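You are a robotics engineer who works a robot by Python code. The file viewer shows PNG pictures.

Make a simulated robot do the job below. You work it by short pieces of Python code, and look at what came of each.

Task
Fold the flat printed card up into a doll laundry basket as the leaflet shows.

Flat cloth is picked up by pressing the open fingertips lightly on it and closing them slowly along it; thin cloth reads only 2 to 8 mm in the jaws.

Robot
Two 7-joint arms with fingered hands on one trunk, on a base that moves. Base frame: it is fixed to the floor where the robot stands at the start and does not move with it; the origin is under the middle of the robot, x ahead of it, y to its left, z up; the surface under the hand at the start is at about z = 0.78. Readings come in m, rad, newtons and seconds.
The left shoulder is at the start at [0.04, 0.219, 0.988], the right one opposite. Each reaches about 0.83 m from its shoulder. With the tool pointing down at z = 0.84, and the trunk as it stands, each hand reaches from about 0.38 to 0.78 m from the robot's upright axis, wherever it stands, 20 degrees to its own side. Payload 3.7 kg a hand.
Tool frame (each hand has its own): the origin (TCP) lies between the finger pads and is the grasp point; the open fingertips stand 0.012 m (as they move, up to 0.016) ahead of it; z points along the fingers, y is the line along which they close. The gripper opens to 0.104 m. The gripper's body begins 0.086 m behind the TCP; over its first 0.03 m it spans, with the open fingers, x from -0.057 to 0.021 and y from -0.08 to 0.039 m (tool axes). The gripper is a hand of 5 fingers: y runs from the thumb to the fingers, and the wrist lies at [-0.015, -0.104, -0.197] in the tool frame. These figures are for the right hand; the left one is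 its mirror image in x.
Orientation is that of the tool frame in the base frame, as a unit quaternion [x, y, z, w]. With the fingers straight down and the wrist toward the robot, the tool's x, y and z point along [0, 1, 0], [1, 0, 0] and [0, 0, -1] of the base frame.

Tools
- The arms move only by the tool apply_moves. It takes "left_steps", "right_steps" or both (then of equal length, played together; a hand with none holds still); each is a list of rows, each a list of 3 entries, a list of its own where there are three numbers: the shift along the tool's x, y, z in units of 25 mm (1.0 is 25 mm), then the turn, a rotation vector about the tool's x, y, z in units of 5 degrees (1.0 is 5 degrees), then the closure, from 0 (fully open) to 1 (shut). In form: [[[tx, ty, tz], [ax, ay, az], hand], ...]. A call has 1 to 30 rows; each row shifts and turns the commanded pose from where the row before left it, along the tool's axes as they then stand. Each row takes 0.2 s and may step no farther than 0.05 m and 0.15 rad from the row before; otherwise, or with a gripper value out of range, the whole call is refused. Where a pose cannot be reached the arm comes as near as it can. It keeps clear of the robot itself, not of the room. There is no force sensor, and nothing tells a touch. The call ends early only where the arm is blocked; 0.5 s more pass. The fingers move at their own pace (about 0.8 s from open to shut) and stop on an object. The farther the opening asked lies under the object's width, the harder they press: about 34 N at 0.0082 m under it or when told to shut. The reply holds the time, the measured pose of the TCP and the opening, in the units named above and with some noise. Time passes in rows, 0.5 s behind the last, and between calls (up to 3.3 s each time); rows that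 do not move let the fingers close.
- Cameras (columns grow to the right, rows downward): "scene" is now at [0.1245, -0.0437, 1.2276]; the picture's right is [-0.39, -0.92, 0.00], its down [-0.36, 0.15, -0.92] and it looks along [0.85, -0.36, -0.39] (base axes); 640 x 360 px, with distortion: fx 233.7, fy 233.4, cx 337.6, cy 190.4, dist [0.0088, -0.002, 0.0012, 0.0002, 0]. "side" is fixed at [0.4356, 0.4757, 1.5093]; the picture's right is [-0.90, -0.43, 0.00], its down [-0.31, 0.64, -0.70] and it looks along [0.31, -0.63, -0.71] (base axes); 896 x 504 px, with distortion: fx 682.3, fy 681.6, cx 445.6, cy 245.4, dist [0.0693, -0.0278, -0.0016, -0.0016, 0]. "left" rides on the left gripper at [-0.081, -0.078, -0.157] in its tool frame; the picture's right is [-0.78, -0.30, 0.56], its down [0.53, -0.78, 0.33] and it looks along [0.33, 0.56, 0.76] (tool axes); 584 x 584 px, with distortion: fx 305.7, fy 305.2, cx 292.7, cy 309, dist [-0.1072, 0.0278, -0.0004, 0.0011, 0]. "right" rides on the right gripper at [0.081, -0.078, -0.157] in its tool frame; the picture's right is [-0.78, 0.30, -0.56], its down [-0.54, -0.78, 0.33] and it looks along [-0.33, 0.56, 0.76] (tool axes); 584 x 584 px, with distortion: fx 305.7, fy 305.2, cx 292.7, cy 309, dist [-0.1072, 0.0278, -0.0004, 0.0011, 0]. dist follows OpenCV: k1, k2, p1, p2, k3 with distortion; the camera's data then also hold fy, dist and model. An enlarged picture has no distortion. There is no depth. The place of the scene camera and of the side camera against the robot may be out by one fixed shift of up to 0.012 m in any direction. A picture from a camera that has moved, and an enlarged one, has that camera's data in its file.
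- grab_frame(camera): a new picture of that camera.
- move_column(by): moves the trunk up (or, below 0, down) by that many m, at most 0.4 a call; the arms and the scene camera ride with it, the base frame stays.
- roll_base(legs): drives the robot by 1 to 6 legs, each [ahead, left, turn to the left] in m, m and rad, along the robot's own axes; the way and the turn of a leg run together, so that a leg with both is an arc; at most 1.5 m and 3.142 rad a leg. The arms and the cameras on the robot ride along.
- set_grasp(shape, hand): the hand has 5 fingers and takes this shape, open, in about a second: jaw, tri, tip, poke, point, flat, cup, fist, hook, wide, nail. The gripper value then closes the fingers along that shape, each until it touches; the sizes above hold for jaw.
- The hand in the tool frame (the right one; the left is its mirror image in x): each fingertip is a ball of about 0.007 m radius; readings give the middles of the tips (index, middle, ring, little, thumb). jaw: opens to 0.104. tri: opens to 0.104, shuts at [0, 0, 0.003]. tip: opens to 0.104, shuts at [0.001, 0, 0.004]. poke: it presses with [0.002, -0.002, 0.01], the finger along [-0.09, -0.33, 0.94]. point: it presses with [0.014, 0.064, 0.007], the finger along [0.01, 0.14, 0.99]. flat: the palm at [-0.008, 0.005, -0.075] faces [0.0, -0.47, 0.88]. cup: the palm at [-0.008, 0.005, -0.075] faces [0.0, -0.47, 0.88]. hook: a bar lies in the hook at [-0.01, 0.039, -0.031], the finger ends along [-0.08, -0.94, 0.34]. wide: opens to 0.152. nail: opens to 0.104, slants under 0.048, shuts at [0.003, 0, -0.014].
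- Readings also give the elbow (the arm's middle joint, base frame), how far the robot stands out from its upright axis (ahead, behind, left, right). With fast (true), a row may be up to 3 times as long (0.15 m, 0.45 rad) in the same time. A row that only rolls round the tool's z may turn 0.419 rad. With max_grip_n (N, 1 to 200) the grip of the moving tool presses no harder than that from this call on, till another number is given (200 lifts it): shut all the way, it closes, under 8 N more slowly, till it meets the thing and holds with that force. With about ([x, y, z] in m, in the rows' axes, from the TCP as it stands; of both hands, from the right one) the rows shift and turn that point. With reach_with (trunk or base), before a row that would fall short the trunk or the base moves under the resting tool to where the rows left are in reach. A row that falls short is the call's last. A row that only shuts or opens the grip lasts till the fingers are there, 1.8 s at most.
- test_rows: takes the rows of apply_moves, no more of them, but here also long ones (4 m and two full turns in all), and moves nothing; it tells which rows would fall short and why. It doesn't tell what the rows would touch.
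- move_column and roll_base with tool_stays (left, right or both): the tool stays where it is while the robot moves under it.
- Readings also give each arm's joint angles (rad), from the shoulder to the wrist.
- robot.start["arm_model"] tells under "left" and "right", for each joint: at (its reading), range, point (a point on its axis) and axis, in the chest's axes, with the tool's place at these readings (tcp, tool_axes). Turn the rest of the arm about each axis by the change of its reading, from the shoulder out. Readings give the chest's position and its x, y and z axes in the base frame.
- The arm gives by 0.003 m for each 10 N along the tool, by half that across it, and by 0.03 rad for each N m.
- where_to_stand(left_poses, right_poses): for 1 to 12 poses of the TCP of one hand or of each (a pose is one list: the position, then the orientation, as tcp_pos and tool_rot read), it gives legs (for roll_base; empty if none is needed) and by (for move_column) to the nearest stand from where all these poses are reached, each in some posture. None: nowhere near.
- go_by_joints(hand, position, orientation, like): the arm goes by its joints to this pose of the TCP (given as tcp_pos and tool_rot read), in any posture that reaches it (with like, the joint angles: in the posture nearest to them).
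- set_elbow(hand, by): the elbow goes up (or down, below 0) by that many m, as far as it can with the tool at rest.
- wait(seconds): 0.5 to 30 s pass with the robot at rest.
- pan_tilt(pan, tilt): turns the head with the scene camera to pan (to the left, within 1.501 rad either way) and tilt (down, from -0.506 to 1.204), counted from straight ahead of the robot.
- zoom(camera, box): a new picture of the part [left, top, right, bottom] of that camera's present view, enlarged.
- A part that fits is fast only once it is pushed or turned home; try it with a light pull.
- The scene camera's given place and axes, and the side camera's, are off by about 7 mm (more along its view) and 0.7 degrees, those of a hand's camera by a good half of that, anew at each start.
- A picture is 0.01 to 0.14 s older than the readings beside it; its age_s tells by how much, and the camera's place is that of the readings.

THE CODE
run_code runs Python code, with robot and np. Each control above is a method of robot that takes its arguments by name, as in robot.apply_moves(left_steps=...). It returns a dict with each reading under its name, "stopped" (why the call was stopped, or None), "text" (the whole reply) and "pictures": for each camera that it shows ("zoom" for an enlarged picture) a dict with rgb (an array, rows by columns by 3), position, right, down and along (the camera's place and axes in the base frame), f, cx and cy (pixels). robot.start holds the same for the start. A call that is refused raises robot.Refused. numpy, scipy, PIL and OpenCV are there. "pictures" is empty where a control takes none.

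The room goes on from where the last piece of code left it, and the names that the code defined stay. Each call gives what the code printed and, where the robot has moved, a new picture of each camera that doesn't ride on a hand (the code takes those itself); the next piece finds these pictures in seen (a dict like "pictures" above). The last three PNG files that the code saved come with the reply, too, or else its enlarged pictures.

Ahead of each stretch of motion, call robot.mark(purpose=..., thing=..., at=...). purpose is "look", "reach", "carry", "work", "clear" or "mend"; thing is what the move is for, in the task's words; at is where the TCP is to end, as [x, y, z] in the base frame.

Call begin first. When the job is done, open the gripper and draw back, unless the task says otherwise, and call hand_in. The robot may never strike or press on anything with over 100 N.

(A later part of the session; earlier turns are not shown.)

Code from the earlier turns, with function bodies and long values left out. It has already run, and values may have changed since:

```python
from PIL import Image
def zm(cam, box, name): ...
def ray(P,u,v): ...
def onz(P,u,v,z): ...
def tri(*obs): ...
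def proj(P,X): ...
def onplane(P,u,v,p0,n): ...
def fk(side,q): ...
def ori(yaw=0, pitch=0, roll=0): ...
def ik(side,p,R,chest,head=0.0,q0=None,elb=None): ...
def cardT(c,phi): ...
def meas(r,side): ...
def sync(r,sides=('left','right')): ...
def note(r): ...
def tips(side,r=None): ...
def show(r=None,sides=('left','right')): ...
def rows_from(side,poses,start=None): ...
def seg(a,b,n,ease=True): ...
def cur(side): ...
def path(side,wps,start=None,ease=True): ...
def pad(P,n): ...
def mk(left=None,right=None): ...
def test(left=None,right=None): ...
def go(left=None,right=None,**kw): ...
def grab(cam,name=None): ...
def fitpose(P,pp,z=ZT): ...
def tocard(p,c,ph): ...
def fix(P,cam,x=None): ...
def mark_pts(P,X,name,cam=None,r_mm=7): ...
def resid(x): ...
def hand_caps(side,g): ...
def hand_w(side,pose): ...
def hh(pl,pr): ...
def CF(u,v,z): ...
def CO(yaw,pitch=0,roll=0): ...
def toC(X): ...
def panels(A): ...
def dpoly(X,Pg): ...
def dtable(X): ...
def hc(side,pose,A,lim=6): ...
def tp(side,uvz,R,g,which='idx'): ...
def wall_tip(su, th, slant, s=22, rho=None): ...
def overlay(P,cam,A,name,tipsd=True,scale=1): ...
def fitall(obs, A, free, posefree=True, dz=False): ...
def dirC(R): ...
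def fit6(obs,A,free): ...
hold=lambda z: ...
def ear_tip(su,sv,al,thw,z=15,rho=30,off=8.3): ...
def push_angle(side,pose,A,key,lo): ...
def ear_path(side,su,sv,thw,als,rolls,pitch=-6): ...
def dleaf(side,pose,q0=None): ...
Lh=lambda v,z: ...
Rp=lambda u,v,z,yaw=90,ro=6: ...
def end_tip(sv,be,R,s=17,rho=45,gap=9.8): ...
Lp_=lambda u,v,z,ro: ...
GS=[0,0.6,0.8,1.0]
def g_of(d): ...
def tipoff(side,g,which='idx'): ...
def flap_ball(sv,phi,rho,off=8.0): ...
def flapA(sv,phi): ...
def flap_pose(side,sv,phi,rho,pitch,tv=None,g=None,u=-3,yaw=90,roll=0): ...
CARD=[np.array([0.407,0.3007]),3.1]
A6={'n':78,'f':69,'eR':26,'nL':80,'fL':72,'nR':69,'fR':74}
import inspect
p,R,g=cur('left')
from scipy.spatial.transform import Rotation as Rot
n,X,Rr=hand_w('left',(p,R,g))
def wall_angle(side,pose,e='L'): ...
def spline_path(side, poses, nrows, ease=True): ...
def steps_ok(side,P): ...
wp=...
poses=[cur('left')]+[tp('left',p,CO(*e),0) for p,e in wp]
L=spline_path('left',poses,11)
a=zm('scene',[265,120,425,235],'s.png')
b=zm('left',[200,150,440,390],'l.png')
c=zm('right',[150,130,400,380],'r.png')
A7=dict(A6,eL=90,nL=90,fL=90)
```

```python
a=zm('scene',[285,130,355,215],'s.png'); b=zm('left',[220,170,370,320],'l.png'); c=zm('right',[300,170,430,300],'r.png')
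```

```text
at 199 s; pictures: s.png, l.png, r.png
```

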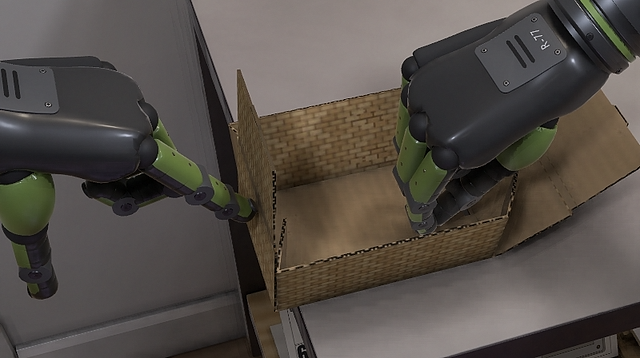

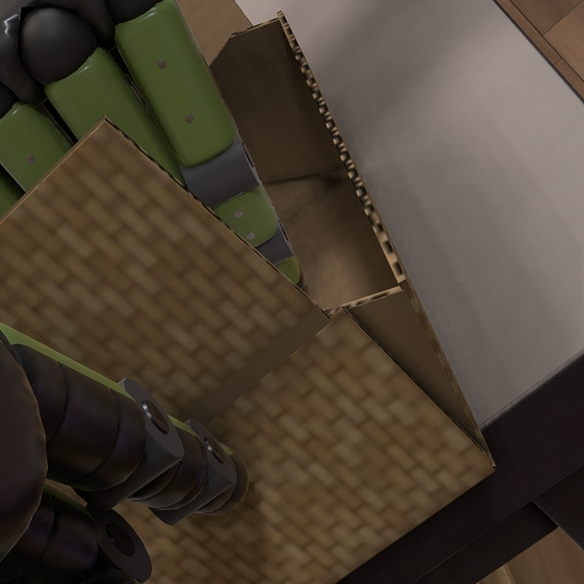

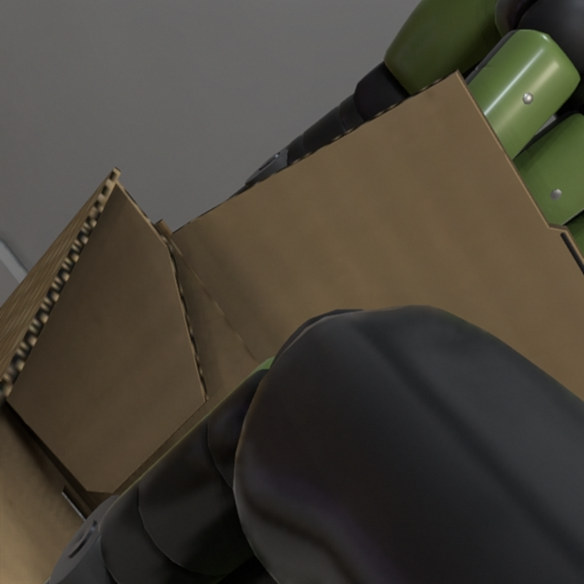

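```python
FL=[(22,30,12,None,0.08),(42,31,15,None,0.26),(62,32,18,None,0.46),(82,32,21,78,None),(100,32,20,76,None),(118,31,15,76,None),(135,29,9,76,None),(150,26.5,4,76,None),(163,24.5,1,76,None),(174,23.5,0,76,None),(180,23.5,0,76,None)]
pre=[tp('left',(-5,74.5,62),CO(-90,11,-1),0),tp('left',(-3,71,78),CO(-90,10,0),0)]
FP=[flap_pose('left',1,*f) for f in FL]
for f,P in zip(FL,FP):
    A=dict(A6,**flapA(1,f[0]))
    print(f[0],'g',round(P[2],2),'idx',np.round(toC(P[0]+P[1]@tipoff('left',P[2])),1),'th',np.round(toC(P[0]+P[1]@tipoff('left',P[2],'th')),1),hc('left',P,A,3),'| R',{k:v for k,v in hc('right',cur('right'),A,25).items() if k[-1]=='L'},hh(P,cur('right')))
test(pre+FP)
```

```text
22 g 0.08 idx [-3.  62.7 87. ] th [ -3.  169.7  64.2] {'pL': ('idx3', 0.3)} | R {} (69, 'idx3', 'ring')
42 g 0.26 idx [-3.  50.9 84.3] th [ -3.  137.7  61. ] {'pL': ('idx3', 0.4)} | R {} (57, 'idx3', 'ring')
62 g 0.46 idx [-3.  40.4 77.6] th [ -3.  105.2  56.4] {'pL': ('idx3', 0.3)} | R {} (46, 'idx3', 'ring')
82 g 0.66 idx [-3.  33.6 67.4] th [-3.  78.  50.3] {'eL': ('th3', 2.5), 'sL': ('th3', 2.6), 'pL': ('idx3', 0.1)} | R {'pL': ('mid', 22.5)} (37, 'idx3', 'ring')
100 g 0.65 idx [-3.  30.8 56.8] th [-3.  76.  40.2] {'eL': ('th3', 0.6), 'pL': ('idx3', -0.1)} | R {'pL': ('mid', 18.6)} (32, 'idx3', 'mid')
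118 g 0.68 idx [-3.  32.1 46.3] th [-3.  76.  34.5] {'eL': ('th3', 0.5), 'pL': ('idx3', -0.3)} | R {} (31, 'idx3', 'mid')
135 g 0.75 idx [-3.  36.7 38.3] th [-3.  76.  32.1] {'eL': ('th3', 0.3), 'pL': ('idx3', -0.6)} | R {} (32, 'mid', 'ring')
150 g 0.82 idx [-3.  42.5 33.6] th [-3.  76.  31.4] {'eL': ('th3', 0.1), 'pL': ('idx3', -0.9)} | R {} (30, 'mid', 'ring')
163 g 0.87 idx [-3.  47.7 30.9] th [-3.  76.  30.8] {'eL': ('th3', -0.1), 'pL': ('idx3', -0.8)} | R {} (30, 'mid', 'ring')
174 g 0.91 idx [-3.  52.1 29. ] th [-3.  76.  29.6] {'eL': ('th3', -0.2), 'pL': ('idx3', -0.6)} | R {} (31, 'mid', 'ring')
180 g 0.94 idx [-3.  54.5 27.8] th [-3.  76.  28.5] {'eL': ('th3', -0.3), 'sL': ('mid', 2.8), 'pL': ('idx3', -0.4)} | R {} (32, 'mid', 'ring')
every row is in reach
left fingertips at the last pose, as now bent (base frame): [[0.404, 0.306, 0.811], [0.409, 0.369, 0.86], [0.425, 0.373, 0.869], [0.436, 0.375, 0.875], [0.397, 0.425, 0.811]]
at 199 s; pictures: scene, side
```

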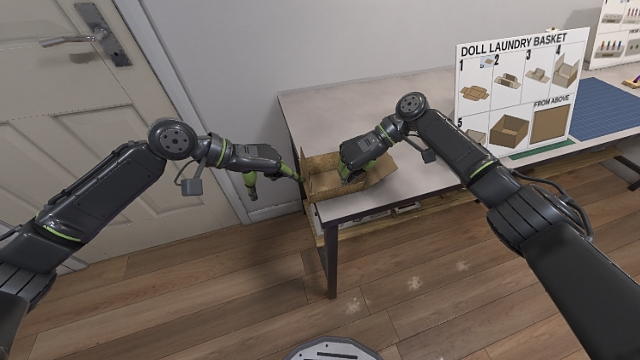

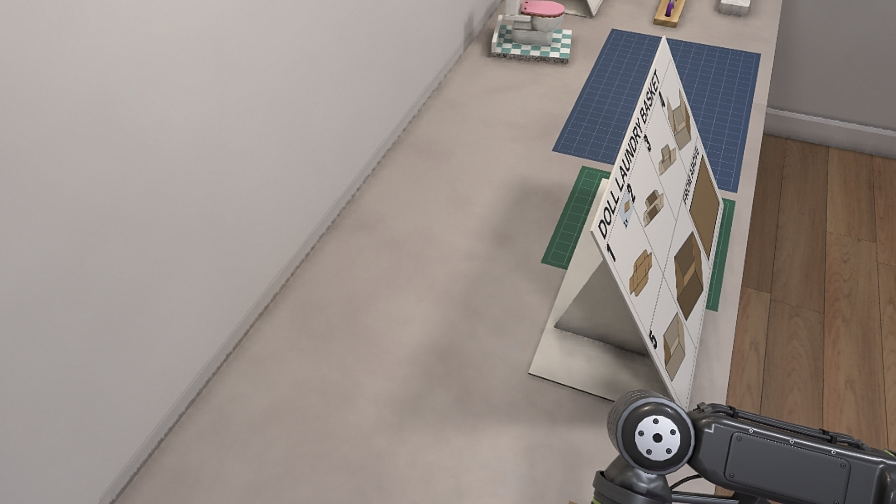

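```python
L=spline_path('left',[cur('left')]+pre+FP[:5],13)
print(steps_ok('left',L),[round(p[2],2) for p in L])
robot.mark(purpose='work',thing='left inner flap of the card',at=FP[-1][0].tolist())
go(L,max_grip_n=15); show()
A7=dict(A6,**flapA(1,100))
a=zm('scene',[285,130,375,215],'s.png'); b=zm('left',[200,170,420,390],'l.png'); c=zm('right',[260,130,460,330],'r.png')
overlay(a,'scene',A7,'s.png'); 
```

```text
[0.012 0.028] [0.0, 0.0, 0.0, 0.0, 0.04, 0.12, 0.22, 0.32, 0.42, 0.55, 0.65, 0.66, 0.65]
t 202.3 stopped None chest [-0.097, 0.4328, 1.0719] base [-0.0985, 0.4352, -0.354]
left tcp [0.402  0.3542 0.835 ] err mm [ 0.9 -0.2  1.3] rot err [-0.2 -0.3  0.1] w 0.0361 q [0.705, 0.696, -0.635, 1.784, 1.461, -1.045, -0.546] elb [0.2436, 0.7477, 0.8947]
   tips tool [[-0.0001, 0.026, 0.0046], [0.0083, -0.0038, -0.047], [0.0249, -0.0077, -0.0552], [0.0358, -0.0082, -0.0609], [-0.0005, -0.025, 0.0032]]
   idx,thumb world [0.4033 0.3282 0.8396] [0.4003 0.3765 0.8234]
right tcp [0.3957 0.2592 0.7915] err mm [ 1.3 -1.4  6.3] rot err [ 0.1 -0.3 -0.1] w 0.0083 q [1.124, 0.216, -0.986, 0.935, 1.812, -1.497, -1.632] elb [0.1165, 0.0663, 0.9462]
   tips tool [[0.001, 0.0071, 0.0011], [-0.0085, -0.0019, -0.0599], [-0.025, -0.0037, -0.0664], [-0.0368, -0.0045, -0.0713], [-0.0014, -0.0026, 0.0003]]
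   idx,thumb world [0.3932 0.266  0.7918] [0.3977 0.2571 0.7909]
at 202 s; pictures: scene, side, l.png, r.png, s.png
```

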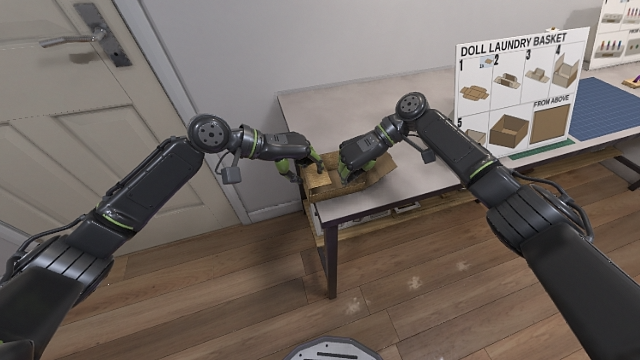

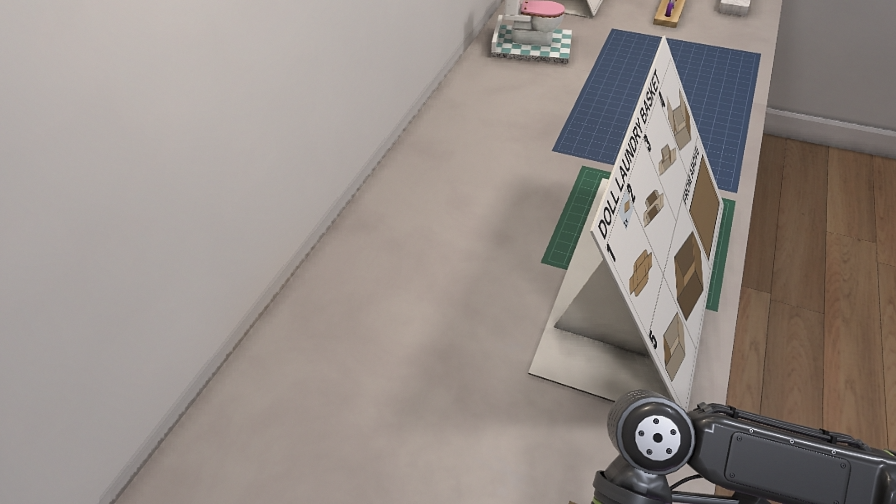

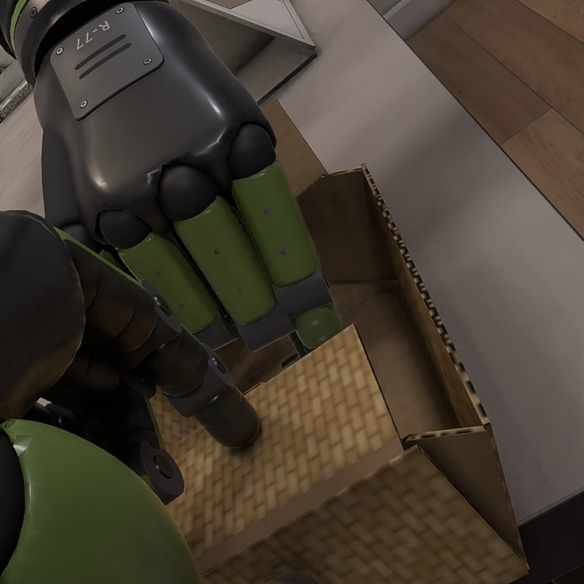

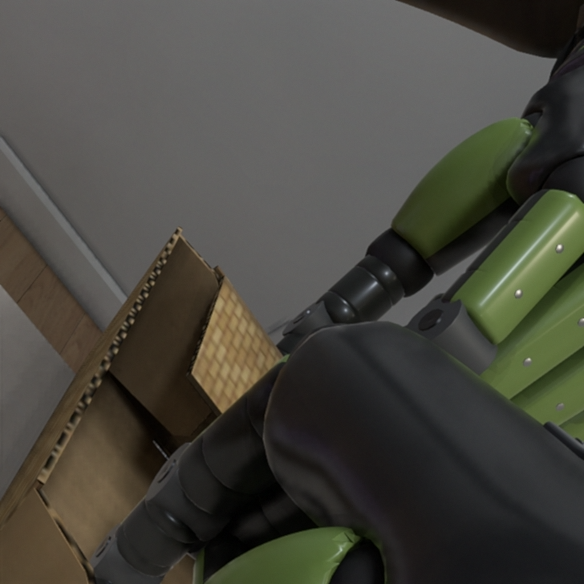

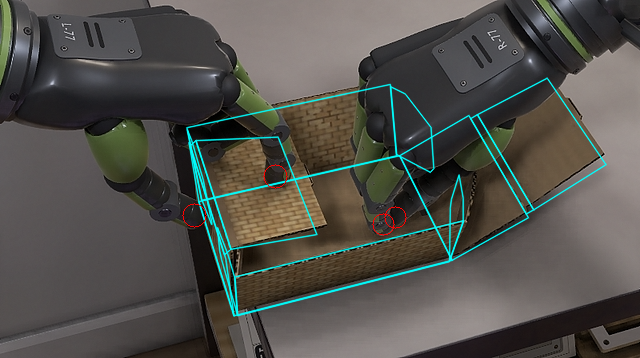

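```python
a=zm('scene',[295,150,350,205],'s.png'); b=zm('left',[300,270,410,380],'l.png'); c=zm('right',[280,190,380,290],'r.png')
print(a['rgb'].shape,b['rgb'].shape,c['rgb'].shape)
```

```text
(358, 640, 3) (584, 584, 3) (584, 584, 3)
at 202 s; pictures: s.png, l.png, r.png
```

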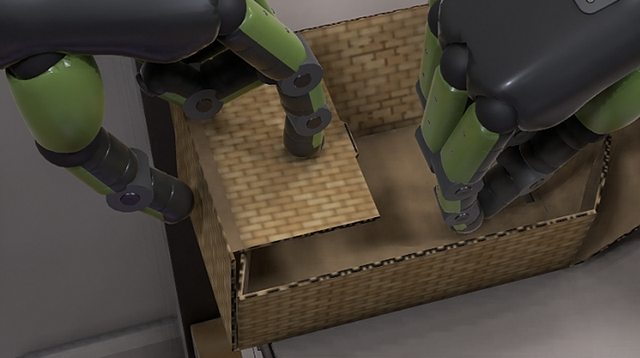

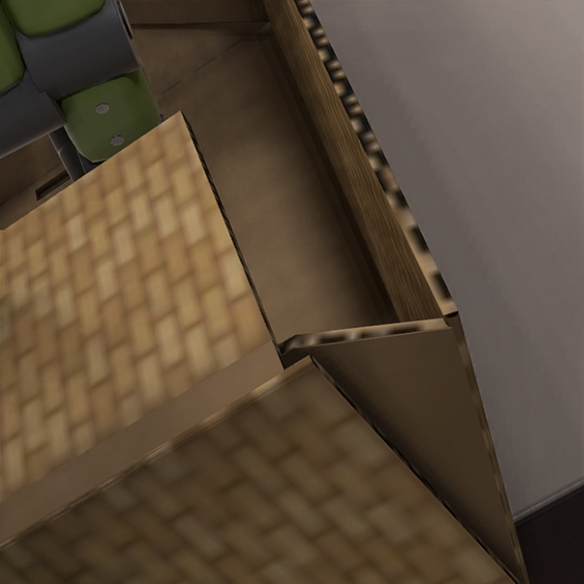

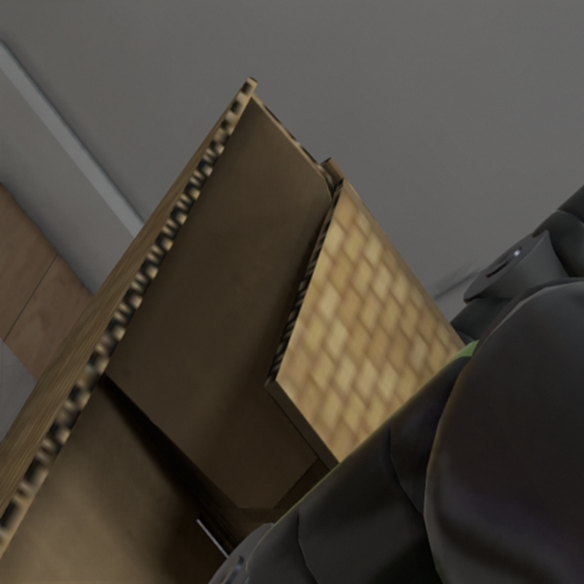

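```python
obs=[(a,'scene','floor',3,(235,349)),(a,'scene','n',2,(241,298)),(a,'scene','n',3,(597,210)),(a,'scene','eL',3,(232,252)),(a,'scene','pL',3,(380,217)),(a,'scene','floor',0,(570,265)),
(b,'left','eL',3,(314,359)),(b,'left','pL',3,(183,114)),(b,'left','n',2,(450,315)),
(c,'right','n',2,(251,80)),(c,'right','eL',3,(332,161)),(c,'right','pL',3,(270,383))]
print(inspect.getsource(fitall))
r=fitall(obs,A7,['n','eL','sL','pL'])
```

```text
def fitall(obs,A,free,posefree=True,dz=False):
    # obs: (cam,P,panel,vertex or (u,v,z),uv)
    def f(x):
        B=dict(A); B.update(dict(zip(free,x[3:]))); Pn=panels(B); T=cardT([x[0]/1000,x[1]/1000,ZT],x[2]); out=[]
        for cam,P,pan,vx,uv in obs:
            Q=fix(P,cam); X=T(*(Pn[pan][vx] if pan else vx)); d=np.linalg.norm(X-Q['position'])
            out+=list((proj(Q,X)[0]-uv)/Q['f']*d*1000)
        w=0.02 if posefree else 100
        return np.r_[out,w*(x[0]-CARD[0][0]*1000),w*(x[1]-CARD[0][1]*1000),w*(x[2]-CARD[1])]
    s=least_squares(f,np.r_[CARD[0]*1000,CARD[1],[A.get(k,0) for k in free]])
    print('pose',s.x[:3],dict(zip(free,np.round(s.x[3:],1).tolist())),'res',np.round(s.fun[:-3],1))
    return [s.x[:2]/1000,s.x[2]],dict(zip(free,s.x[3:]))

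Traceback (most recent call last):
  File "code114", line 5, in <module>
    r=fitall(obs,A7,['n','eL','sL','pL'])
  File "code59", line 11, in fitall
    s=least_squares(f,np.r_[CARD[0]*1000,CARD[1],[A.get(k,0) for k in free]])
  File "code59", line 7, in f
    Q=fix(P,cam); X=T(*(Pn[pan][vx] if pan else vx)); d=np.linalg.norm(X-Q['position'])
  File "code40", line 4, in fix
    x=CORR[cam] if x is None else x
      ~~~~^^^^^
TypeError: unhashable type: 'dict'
at 202 s; pictures: none, as the robot has not moved
```

```python
obs=[(o[1],o[0])+o[2:] for o in obs]
r=fitall(obs,A7,['n','eL','sL','pL'])
```

```text
pose [408.2531 300.3428   3.6887] {'n': 74.3, 'eL': 93.4, 'sL': 88.0, 'pL': 0.0} res [ 1.   2.2  0.3  1.8 -1.2  1.2  0.6  4.7 -0.7  0.4  0.9  0.8  0.1  0.9 -1.1  0.6 -0.1  1.1 -1.2  4.2 -1.3  2.4  1.1  1.7]
at 202 s; pictures: none, as the robot has not moved
```

```python
CARD[0]=np.array([0.4075,0.3005]); CARD[1]=3.3
A6['n']=74
FL2=[(118,32,15,76,None),(135,30,9,76,None),(150,27.5,4,76,None),(163,25.5,1,76,None),(172,24.5,0,76,None)]
FP2=[flap_pose('left',1,*f) for f in FL2]
L=spline_path('left',[cur('left')]+FP2,7)
print(steps_ok('left',L),[round(p[2],2) for p in L])
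go(L); show()
print(toC(tips('left')[[0,4]]))
a=zm('scene',[295,150,350,205],'s.png'); b=zm('left',[230,230,410,410],'l.png'); c=zm('right',[280,190,380,290],'r.png')
```

```text
[0.005 0.063] [0.66, 0.67, 0.71, 0.75, 0.8, 0.85, 0.9]
t 204.3 stopped None chest [-0.097, 0.4329, 1.0719] base [-0.0985, 0.4352, -0.354]
left tcp [0.4019 0.3637 0.8135] err mm [ 1.   0.  -0.5] rot err [-0.2  0.1  0. ] w 0.0215 q [0.906, 0.623, -0.812, 1.716, 1.292, -1.321, -0.358] elb [0.2774, 0.7136, 0.9182]
   tips tool [[-0.0006, 0.0112, 0.0021], [0.0091, -0.003, -0.0555], [0.026, -0.0059, -0.0623], [0.0366, -0.0074, -0.0662], [-0.0009, -0.0132, 0.0015]]
   idx,thumb world [0.4019 0.3525 0.8114] [0.4002 0.3768 0.8119]
right tcp [0.3957 0.2593 0.7915] err mm [ 1.3 -1.3  6.3] rot err [ 0.1 -0.4 -0.1] w 0.0083 q [1.122, 0.216, -0.986, 0.935, 1.812, -1.497, -1.632] elb [0.1165, 0.0663, 0.9462]
   tips tool [[0.001, 0.0071, 0.0011], [-0.0085, -0.0019, -0.0599], [-0.025, -0.0037, -0.0664], [-0.0368, -0.0045, -0.0713], [-0.0014, -0.0026, 0.0003]]
   idx,thumb world [0.3932 0.2661 0.7918] [0.3977 0.2572 0.7909]
[[-2.5527 52.2091 29.9454]
 [-2.861  76.6112 30.4499]]
at 205 s; pictures: scene, side, s.png, l.png, r.png
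```

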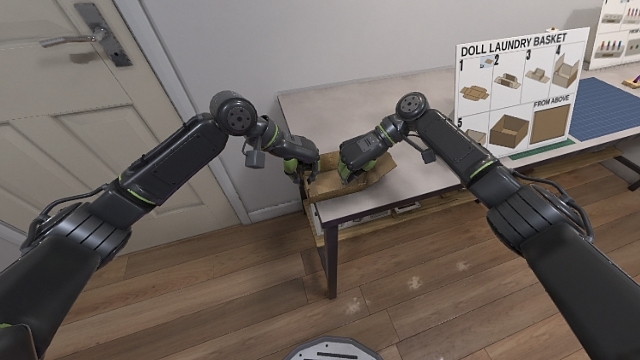

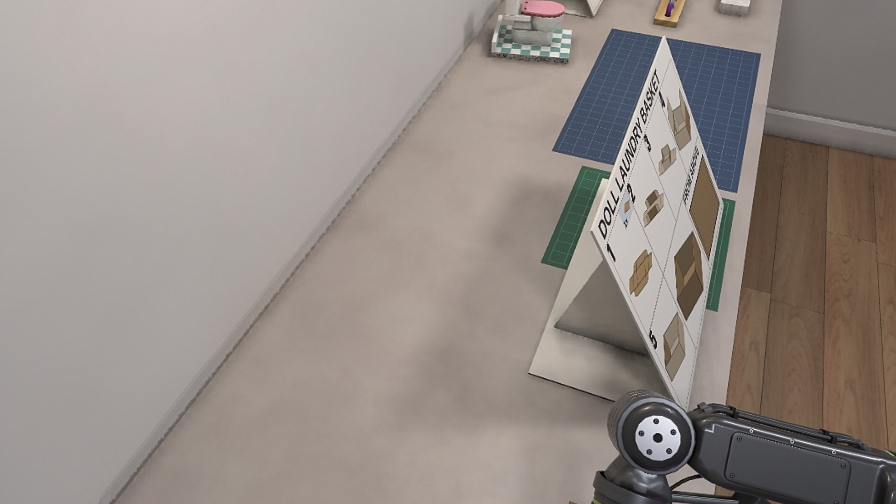

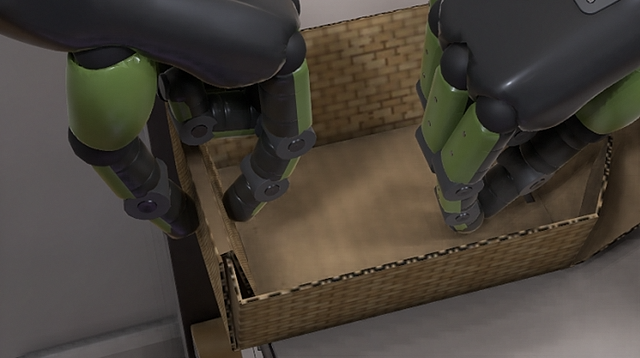

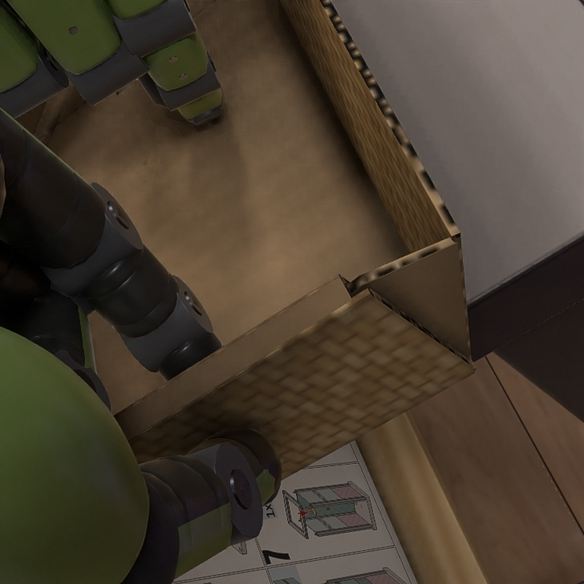

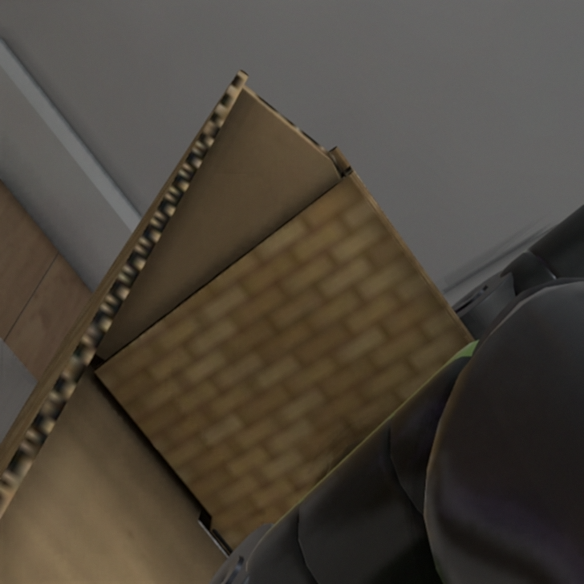

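```python
c=zm('right',[290,245,350,305],'r.png'); a=zm('scene',[302,168,332,198],'s.png')
```

```text
at 205 s; pictures: r.png, s.png
```

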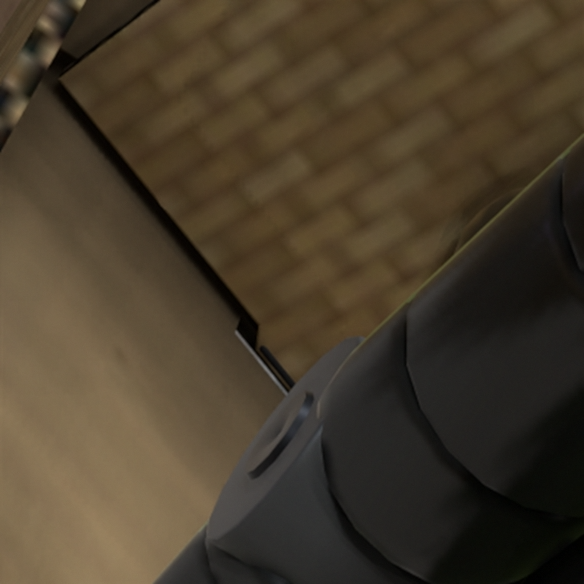

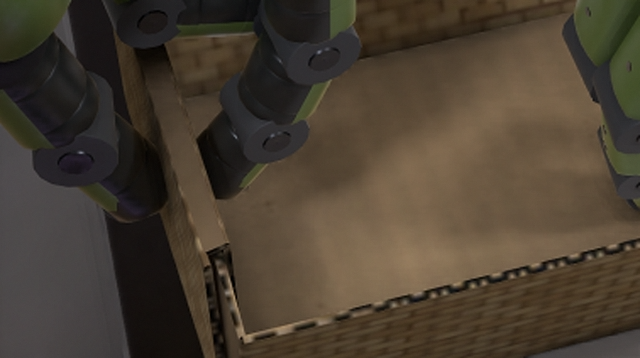

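```python
Q=fix(c,'right'); print(toC(Q['position']))
def rayC(Q,uv):
    d=Q['along']+(uv[0]-Q['cx'])/Q['f']*Q['right']+(uv[1]-Q['cy'])/Q['f']*Q['down']
    o=toC(Q['position']); e=toC(Q['position']+0.1*np.array(d)); return o,(e-o)/np.linalg.norm(e-o)
def onC(Q,uv,ax,val):
    o,d=rayC(Q,uv); return np.round(o+d*(val-o[ax])/d[ax],1)
print('slot corner',onC(Q,(236,332),2,0), 'slot far corner',onC(Q,(243,318),2,0),onC(Q,(290,393),2,0))
print('flap corner',onC(Q,(61,77),0,-40.4),onC(Q,(61,77),2,0),onC(Q,(57,85),2,0))
print('tab root',onC(Q,(259,326),0,-9),onC(Q,(259,326),2,0),'tab tip',onC(Q,(256,350),0,-9),onC(Q,(256,350),2,0))
im=Image.fromarray(c['rgb']).crop((200,280,330,410)).resize((780,780),Image.BICUBIC)
im=Image.fromarray(np.clip((np.array(im)/255.)**0.6*300,0,255).astype(np.uint8)); im.save('r.png')
```

```text
[ -98.8467 -172.4514  130.8163]
slot corner [-10.6  65.8   0. ] slot far corner [-10.5  68.7   0. ] [-2.1 66.4  0. ]
flap corner [-40.4  68.2   1.7] [-39.7  71.2   0. ] [-39.6  69.6   0. ]
tab root [-9.  68.5  0.9] [-8.4 70.2  0. ] tab tip [-9.  63.2  1.9] [-7.7 66.6  0. ]
at 205 s; pictures: r.png
```

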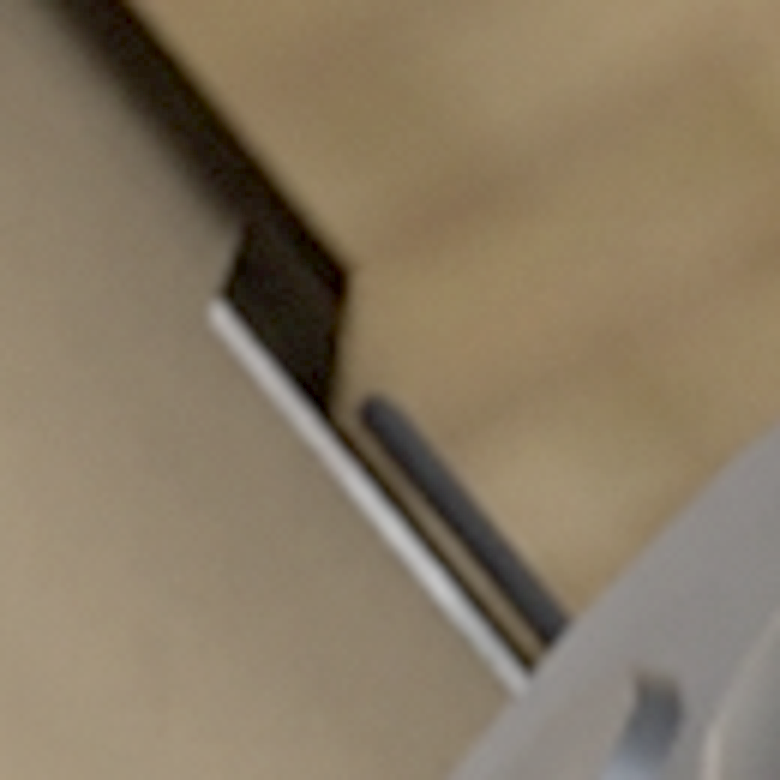

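```python
p,R,g=cur('left'); print(toC(p))
P=(CF(-3,65,30.5),CO(-90,0,0),1.0)
robot.mark(purpose='work',thing='left inner flap, tab into the floor slot',at=P[0].tolist())
go([P,P,P],max_grip_n=15); show(); print(toC(tips('left')[[0,4]]))
c=zm('right',[290,245,350,305],'r.png'); a=zm('scene',[295,150,350,205],'s.png'); b=zm('left',[230,230,410,410],'l.png')
```

```text
[-3.     63.4388 32.4506]
t 205.5 stopped None chest [-0.0972, 0.4332, 1.0719] base [-0.0985, 0.4352, -0.354]
left tcp [0.4018 0.3665 0.8137] err mm [1.  1.3 1.7] rot err [-0.3  0.1  0.1] w 0.0115 q [0.901, 0.63, -0.81, 1.721, 1.293, -1.318, -0.36] elb [0.2775, 0.7173, 0.9164]
   tips tool [[-0.0021, 0.0063, 0.0022], [0.0083, -0.003, -0.0589], [0.0257, -0.0053, -0.0649], [0.0366, -0.0048, -0.0707], [-0.0014, -0.0088, 0.0016]]
   idx,thumb world [0.4001 0.3601 0.8115] [0.3999 0.3752 0.8121]
right tcp [0.3957 0.2592 0.7915] err mm [ 1.3 -1.4  6.3] rot err [ 0.1 -0.3 -0.2] w 0.0083 q [1.124, 0.216, -0.986, 0.934, 1.812, -1.497, -1.634] elb [0.1165, 0.0663, 0.9462]
   tips tool [[0.001, 0.0071, 0.0011], [-0.0085, -0.0019, -0.0599], [-0.025, -0.0037, -0.0664], [-0.0368, -0.0045, -0.0713], [-0.0014, -0.0026, 0.0003]]
   idx,thumb world [0.3932 0.266  0.7918] [0.3977 0.2571 0.7909]
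[[-3.981  59.9007 30.042 ]
 [-3.3158 75.0057 30.5509]]
at 206 s; pictures: scene, side, r.png, s.png, l.png
```

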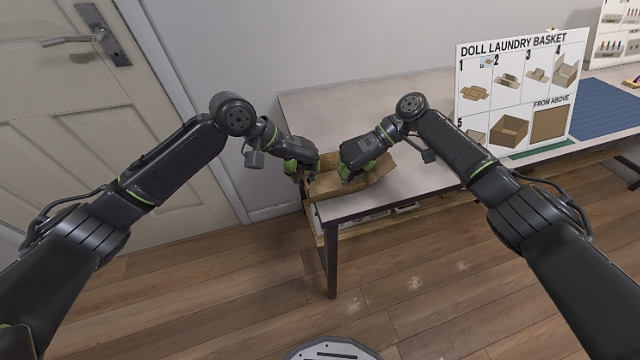

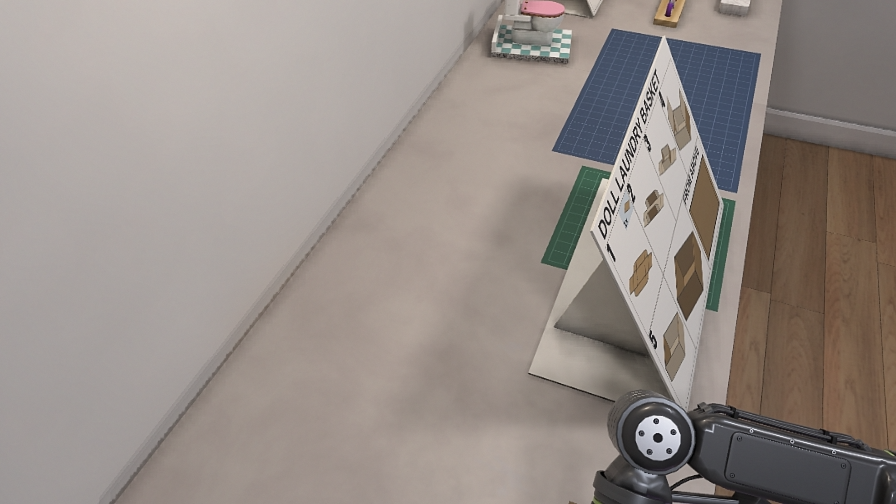

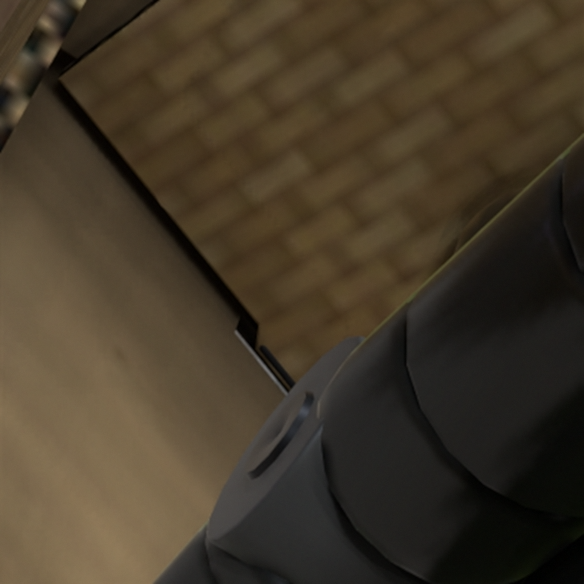

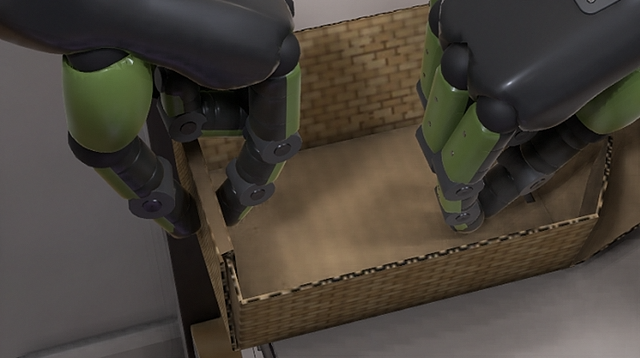

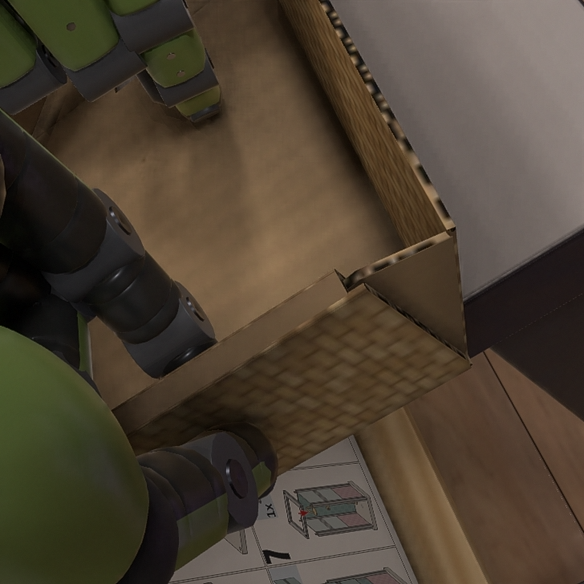

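```python
a=zm('scene',[300,165,325,190],'s.png'); c=zm('right',[270,170,420,320],'r.png')
A7=dict(A6,eL=90,sL=90,pL=90,nL=90,fL=90,n=72)
overlay(a,'scene',A7,'s2.png'); overlay(c,'right',A7,'r.png')
```

```text
at 206 s; pictures: s.png, s2.png, r.png
```

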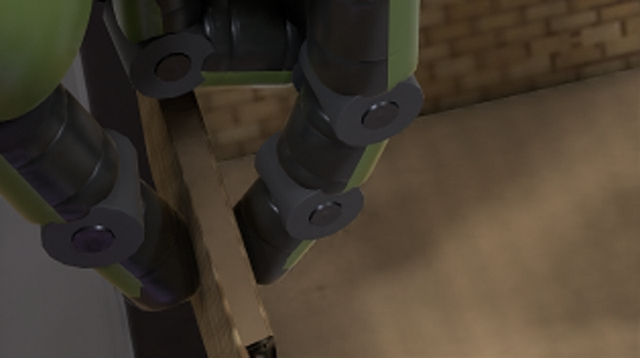

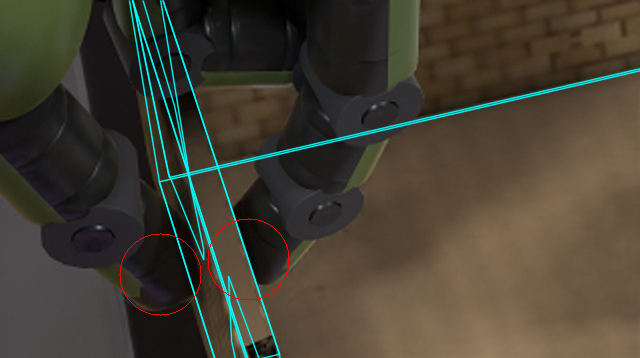

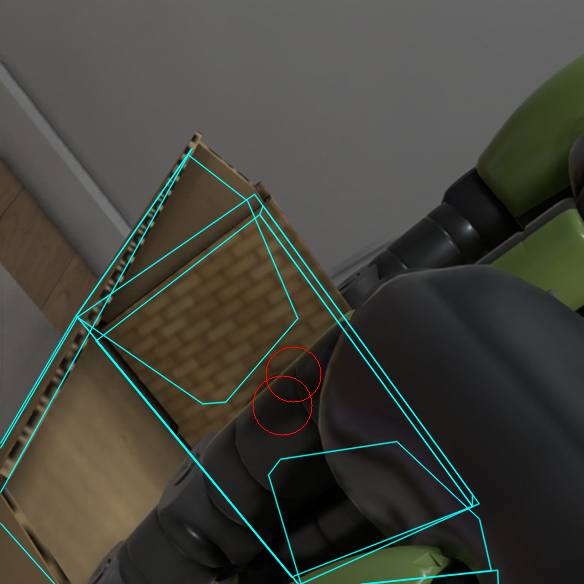

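```python
R0=CO(-90,0,0)
L=[(CF(-3,65,30.5),R0,0.8),(CF(-3,65,33),R0,0.6),(CF(-3,65.5,45),R0,0.5),(CF(-3,67,62),R0,0.4),(CF(-3,69,78),CO(-86,0,0),0.3),(CF(-3,70,86),CO(-80,0,0),0.2)]
print(steps_ok('left',L))
robot.mark(purpose='clear',thing='left end wall of the card',at=L[-1][0].tolist())
go(L); show()
c=zm('right',[290,245,350,305],'r.png'); a=zm('scene',[295,150,350,205],'s.png'); b=zm('left',[230,230,410,410],'l.png')
```

```text
[0.017 0.105]
t 207.8 stopped None chest [-0.0969, 0.4327, 1.0719] base [-0.0985, 0.4352, -0.354]
left tcp [0.4009 0.3701 0.8667] err mm [ 0.4 -0.1 -0.8] rot err [-0.   0.1  0. ] w 0.0805 q [0.991, 0.661, -0.794, 1.831, 1.248, -1.389, -0.082] elb [0.2878, 0.7204, 0.943]
   tips tool [[-0.0004, 0.0481, 0.0036], [0.0076, -0.0026, -0.0467], [0.0246, -0.0067, -0.0554], [0.0368, -0.0075, -0.0621], [0.0001, -0.0499, 0.0033]]
   idx,thumb world [0.4116 0.3232 0.8631] [0.3895 0.4187 0.8634]
right tcp [0.3957 0.2592 0.7915] err mm [ 1.3 -1.4  6.3] rot err [ 0.2 -0.3 -0.1] w 0.0083 q [1.122, 0.216, -0.984, 0.937, 1.812, -1.497, -1.632] elb [0.1165, 0.0663, 0.9462]
   tips tool [[0.001, 0.0071, 0.0011], [-0.0085, -0.0019, -0.0599], [-0.025, -0.0037, -0.0664], [-0.0368, -0.0045, -0.0713], [-0.0014, -0.0026, 0.0003]]
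   idx,thumb world [0.3932 0.266  0.7919] [0.3977 0.2571 0.7909]
at 208 s; pictures: scene, side, r.png, s.png, l.png
```

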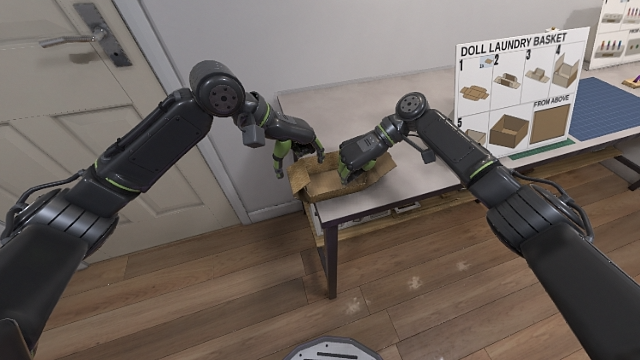

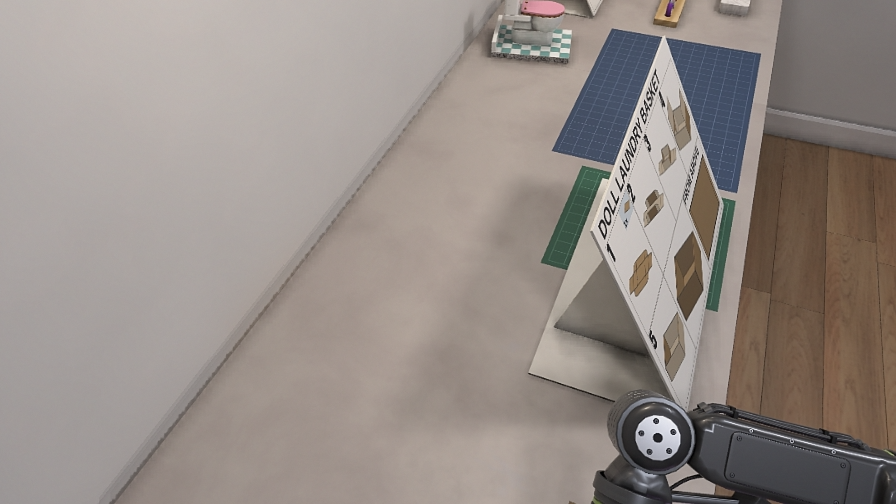

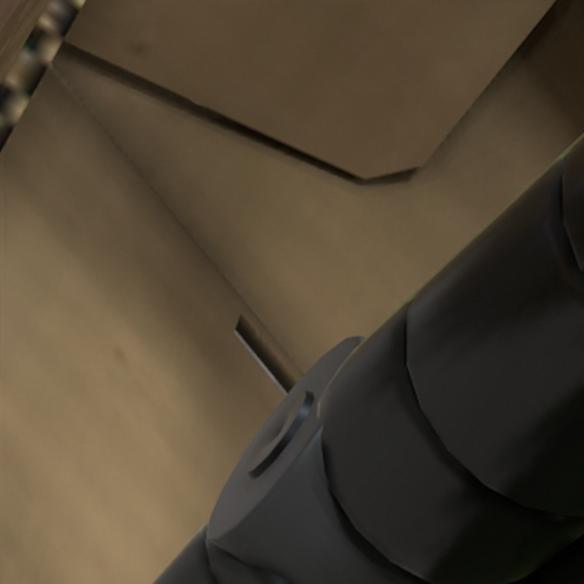

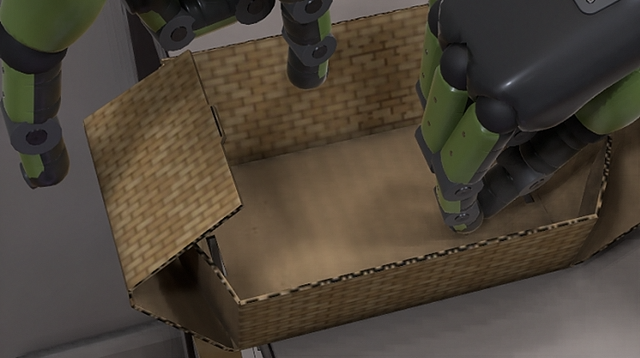

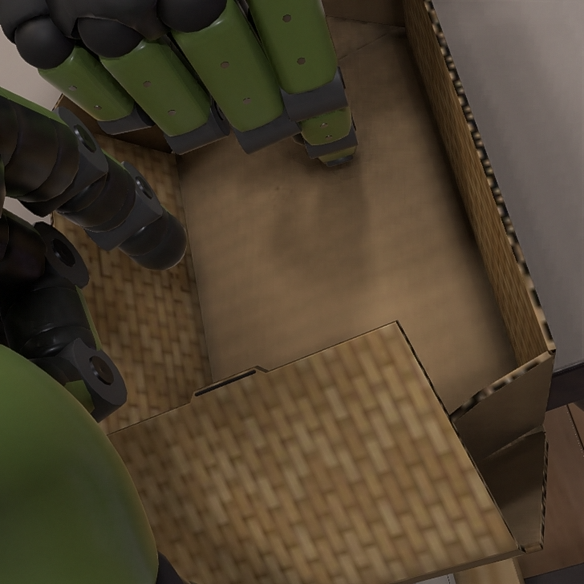

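```python
b=zm('left',[280,332,325,377],'l.png'); c=zm('right',[300,265,335,300],'r.png'); a=zm('scene',[455,105,575,165],'s.png')
```

```text
at 208 s; pictures: l.png, r.png, s.png
```

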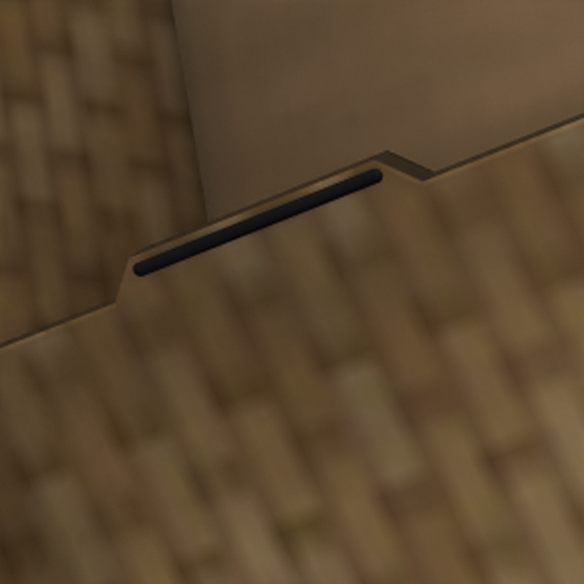

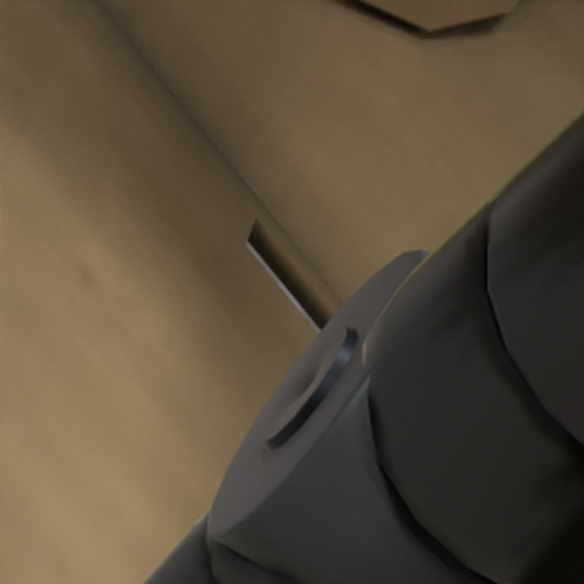

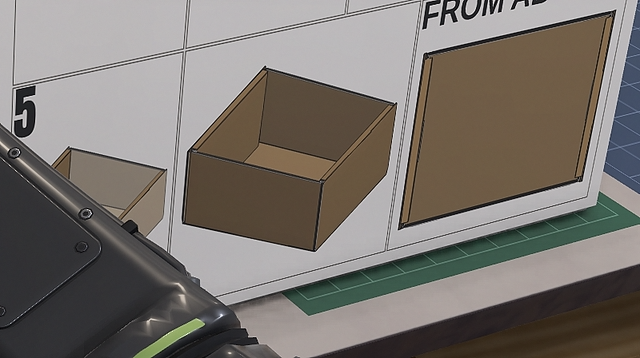

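```python
a=zm('scene',[275,148,345,208],'s.png'); b=zm('left',[280,300,440,460],'l.png'); c=zm('right',[270,170,420,320],'r.png')
```

```text
at 208 s; pictures: s.png, l.png, r.png
```

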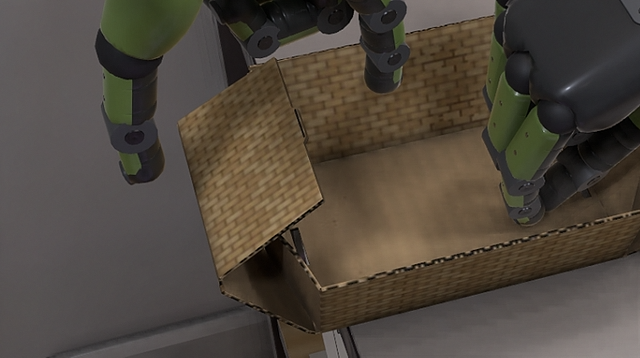

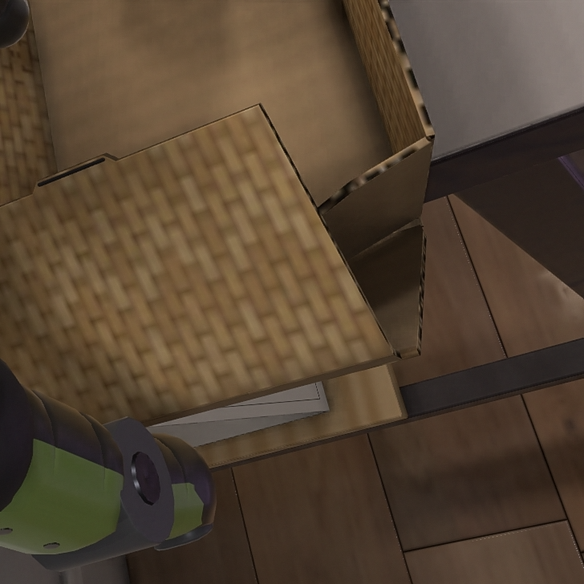

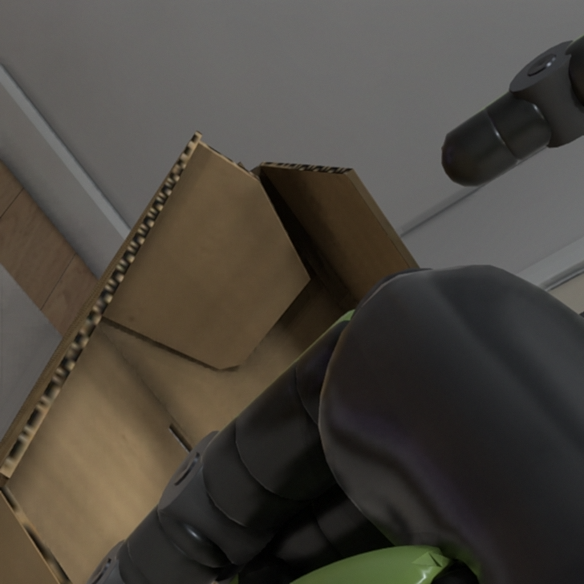

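```python
obs=[('scene',a,'floor',3,(316,332)),('scene',a,'n',2,(321,290)),('scene',a,'eL',3,(222,291)),('scene',a,'sL',3,(221,279)),('scene',a,'sL',2,(180,124)),('scene',a,'pL',3,(322,201)),('scene',a,'pL',2,(275,60)),
('left',b,'eL',3,(417,353)),('left',b,'sL',3,(396,355)),('left',b,'pL',3,(260,106)),('left',b,'n',2,(431,137)),
('right',c,'n',2,(197,135)),('right',c,'sL',3,(263,167)),('right',c,'pL',3,(351,171)),
('right',c,'nL',4,(256,176)),('right',c,'nL',3,(309,280)),('right',c,'nL',2,(238,367)),('right',c,'nL',1,(220,370)),('right',c,'nL',0,(103,318))]
A8=dict(A6,eL=45,sL=50,pL=40,nL=80,n=72)
r=fitall(obs,A8,['n','eL','sL','pL','nL'])
A8.update(r[1])
overlay(a,'scene',A8,'s.png'); overlay(b,'left',A8,'l.png'); overlay(c,'right',A8,'r.png')
```

```text
pose [408.4299 301.9726   2.7897] {'n': 70.4, 'eL': 52.3, 'sL': 42.9, 'pL': 52.5, 'nL': 69.5} res [-1.7  1.9 -1.5  2.9 -0.5  1.  -0.9  0.1 -0.6 -0.8 -1.1  0.6 -1.1 -0.3 -0.6 -0.7 -1.5 -1.2 -0.9 -0.2  1.   0.5 -1.2  2.9  0.7  2.   0.4  2.5 -1.7
  2.4 -2.3  0.5 -1.3 -0.2 -2.3  0.5 -5.3 -0. ]
at 208 s; pictures: s.png, l.png, r.png
```

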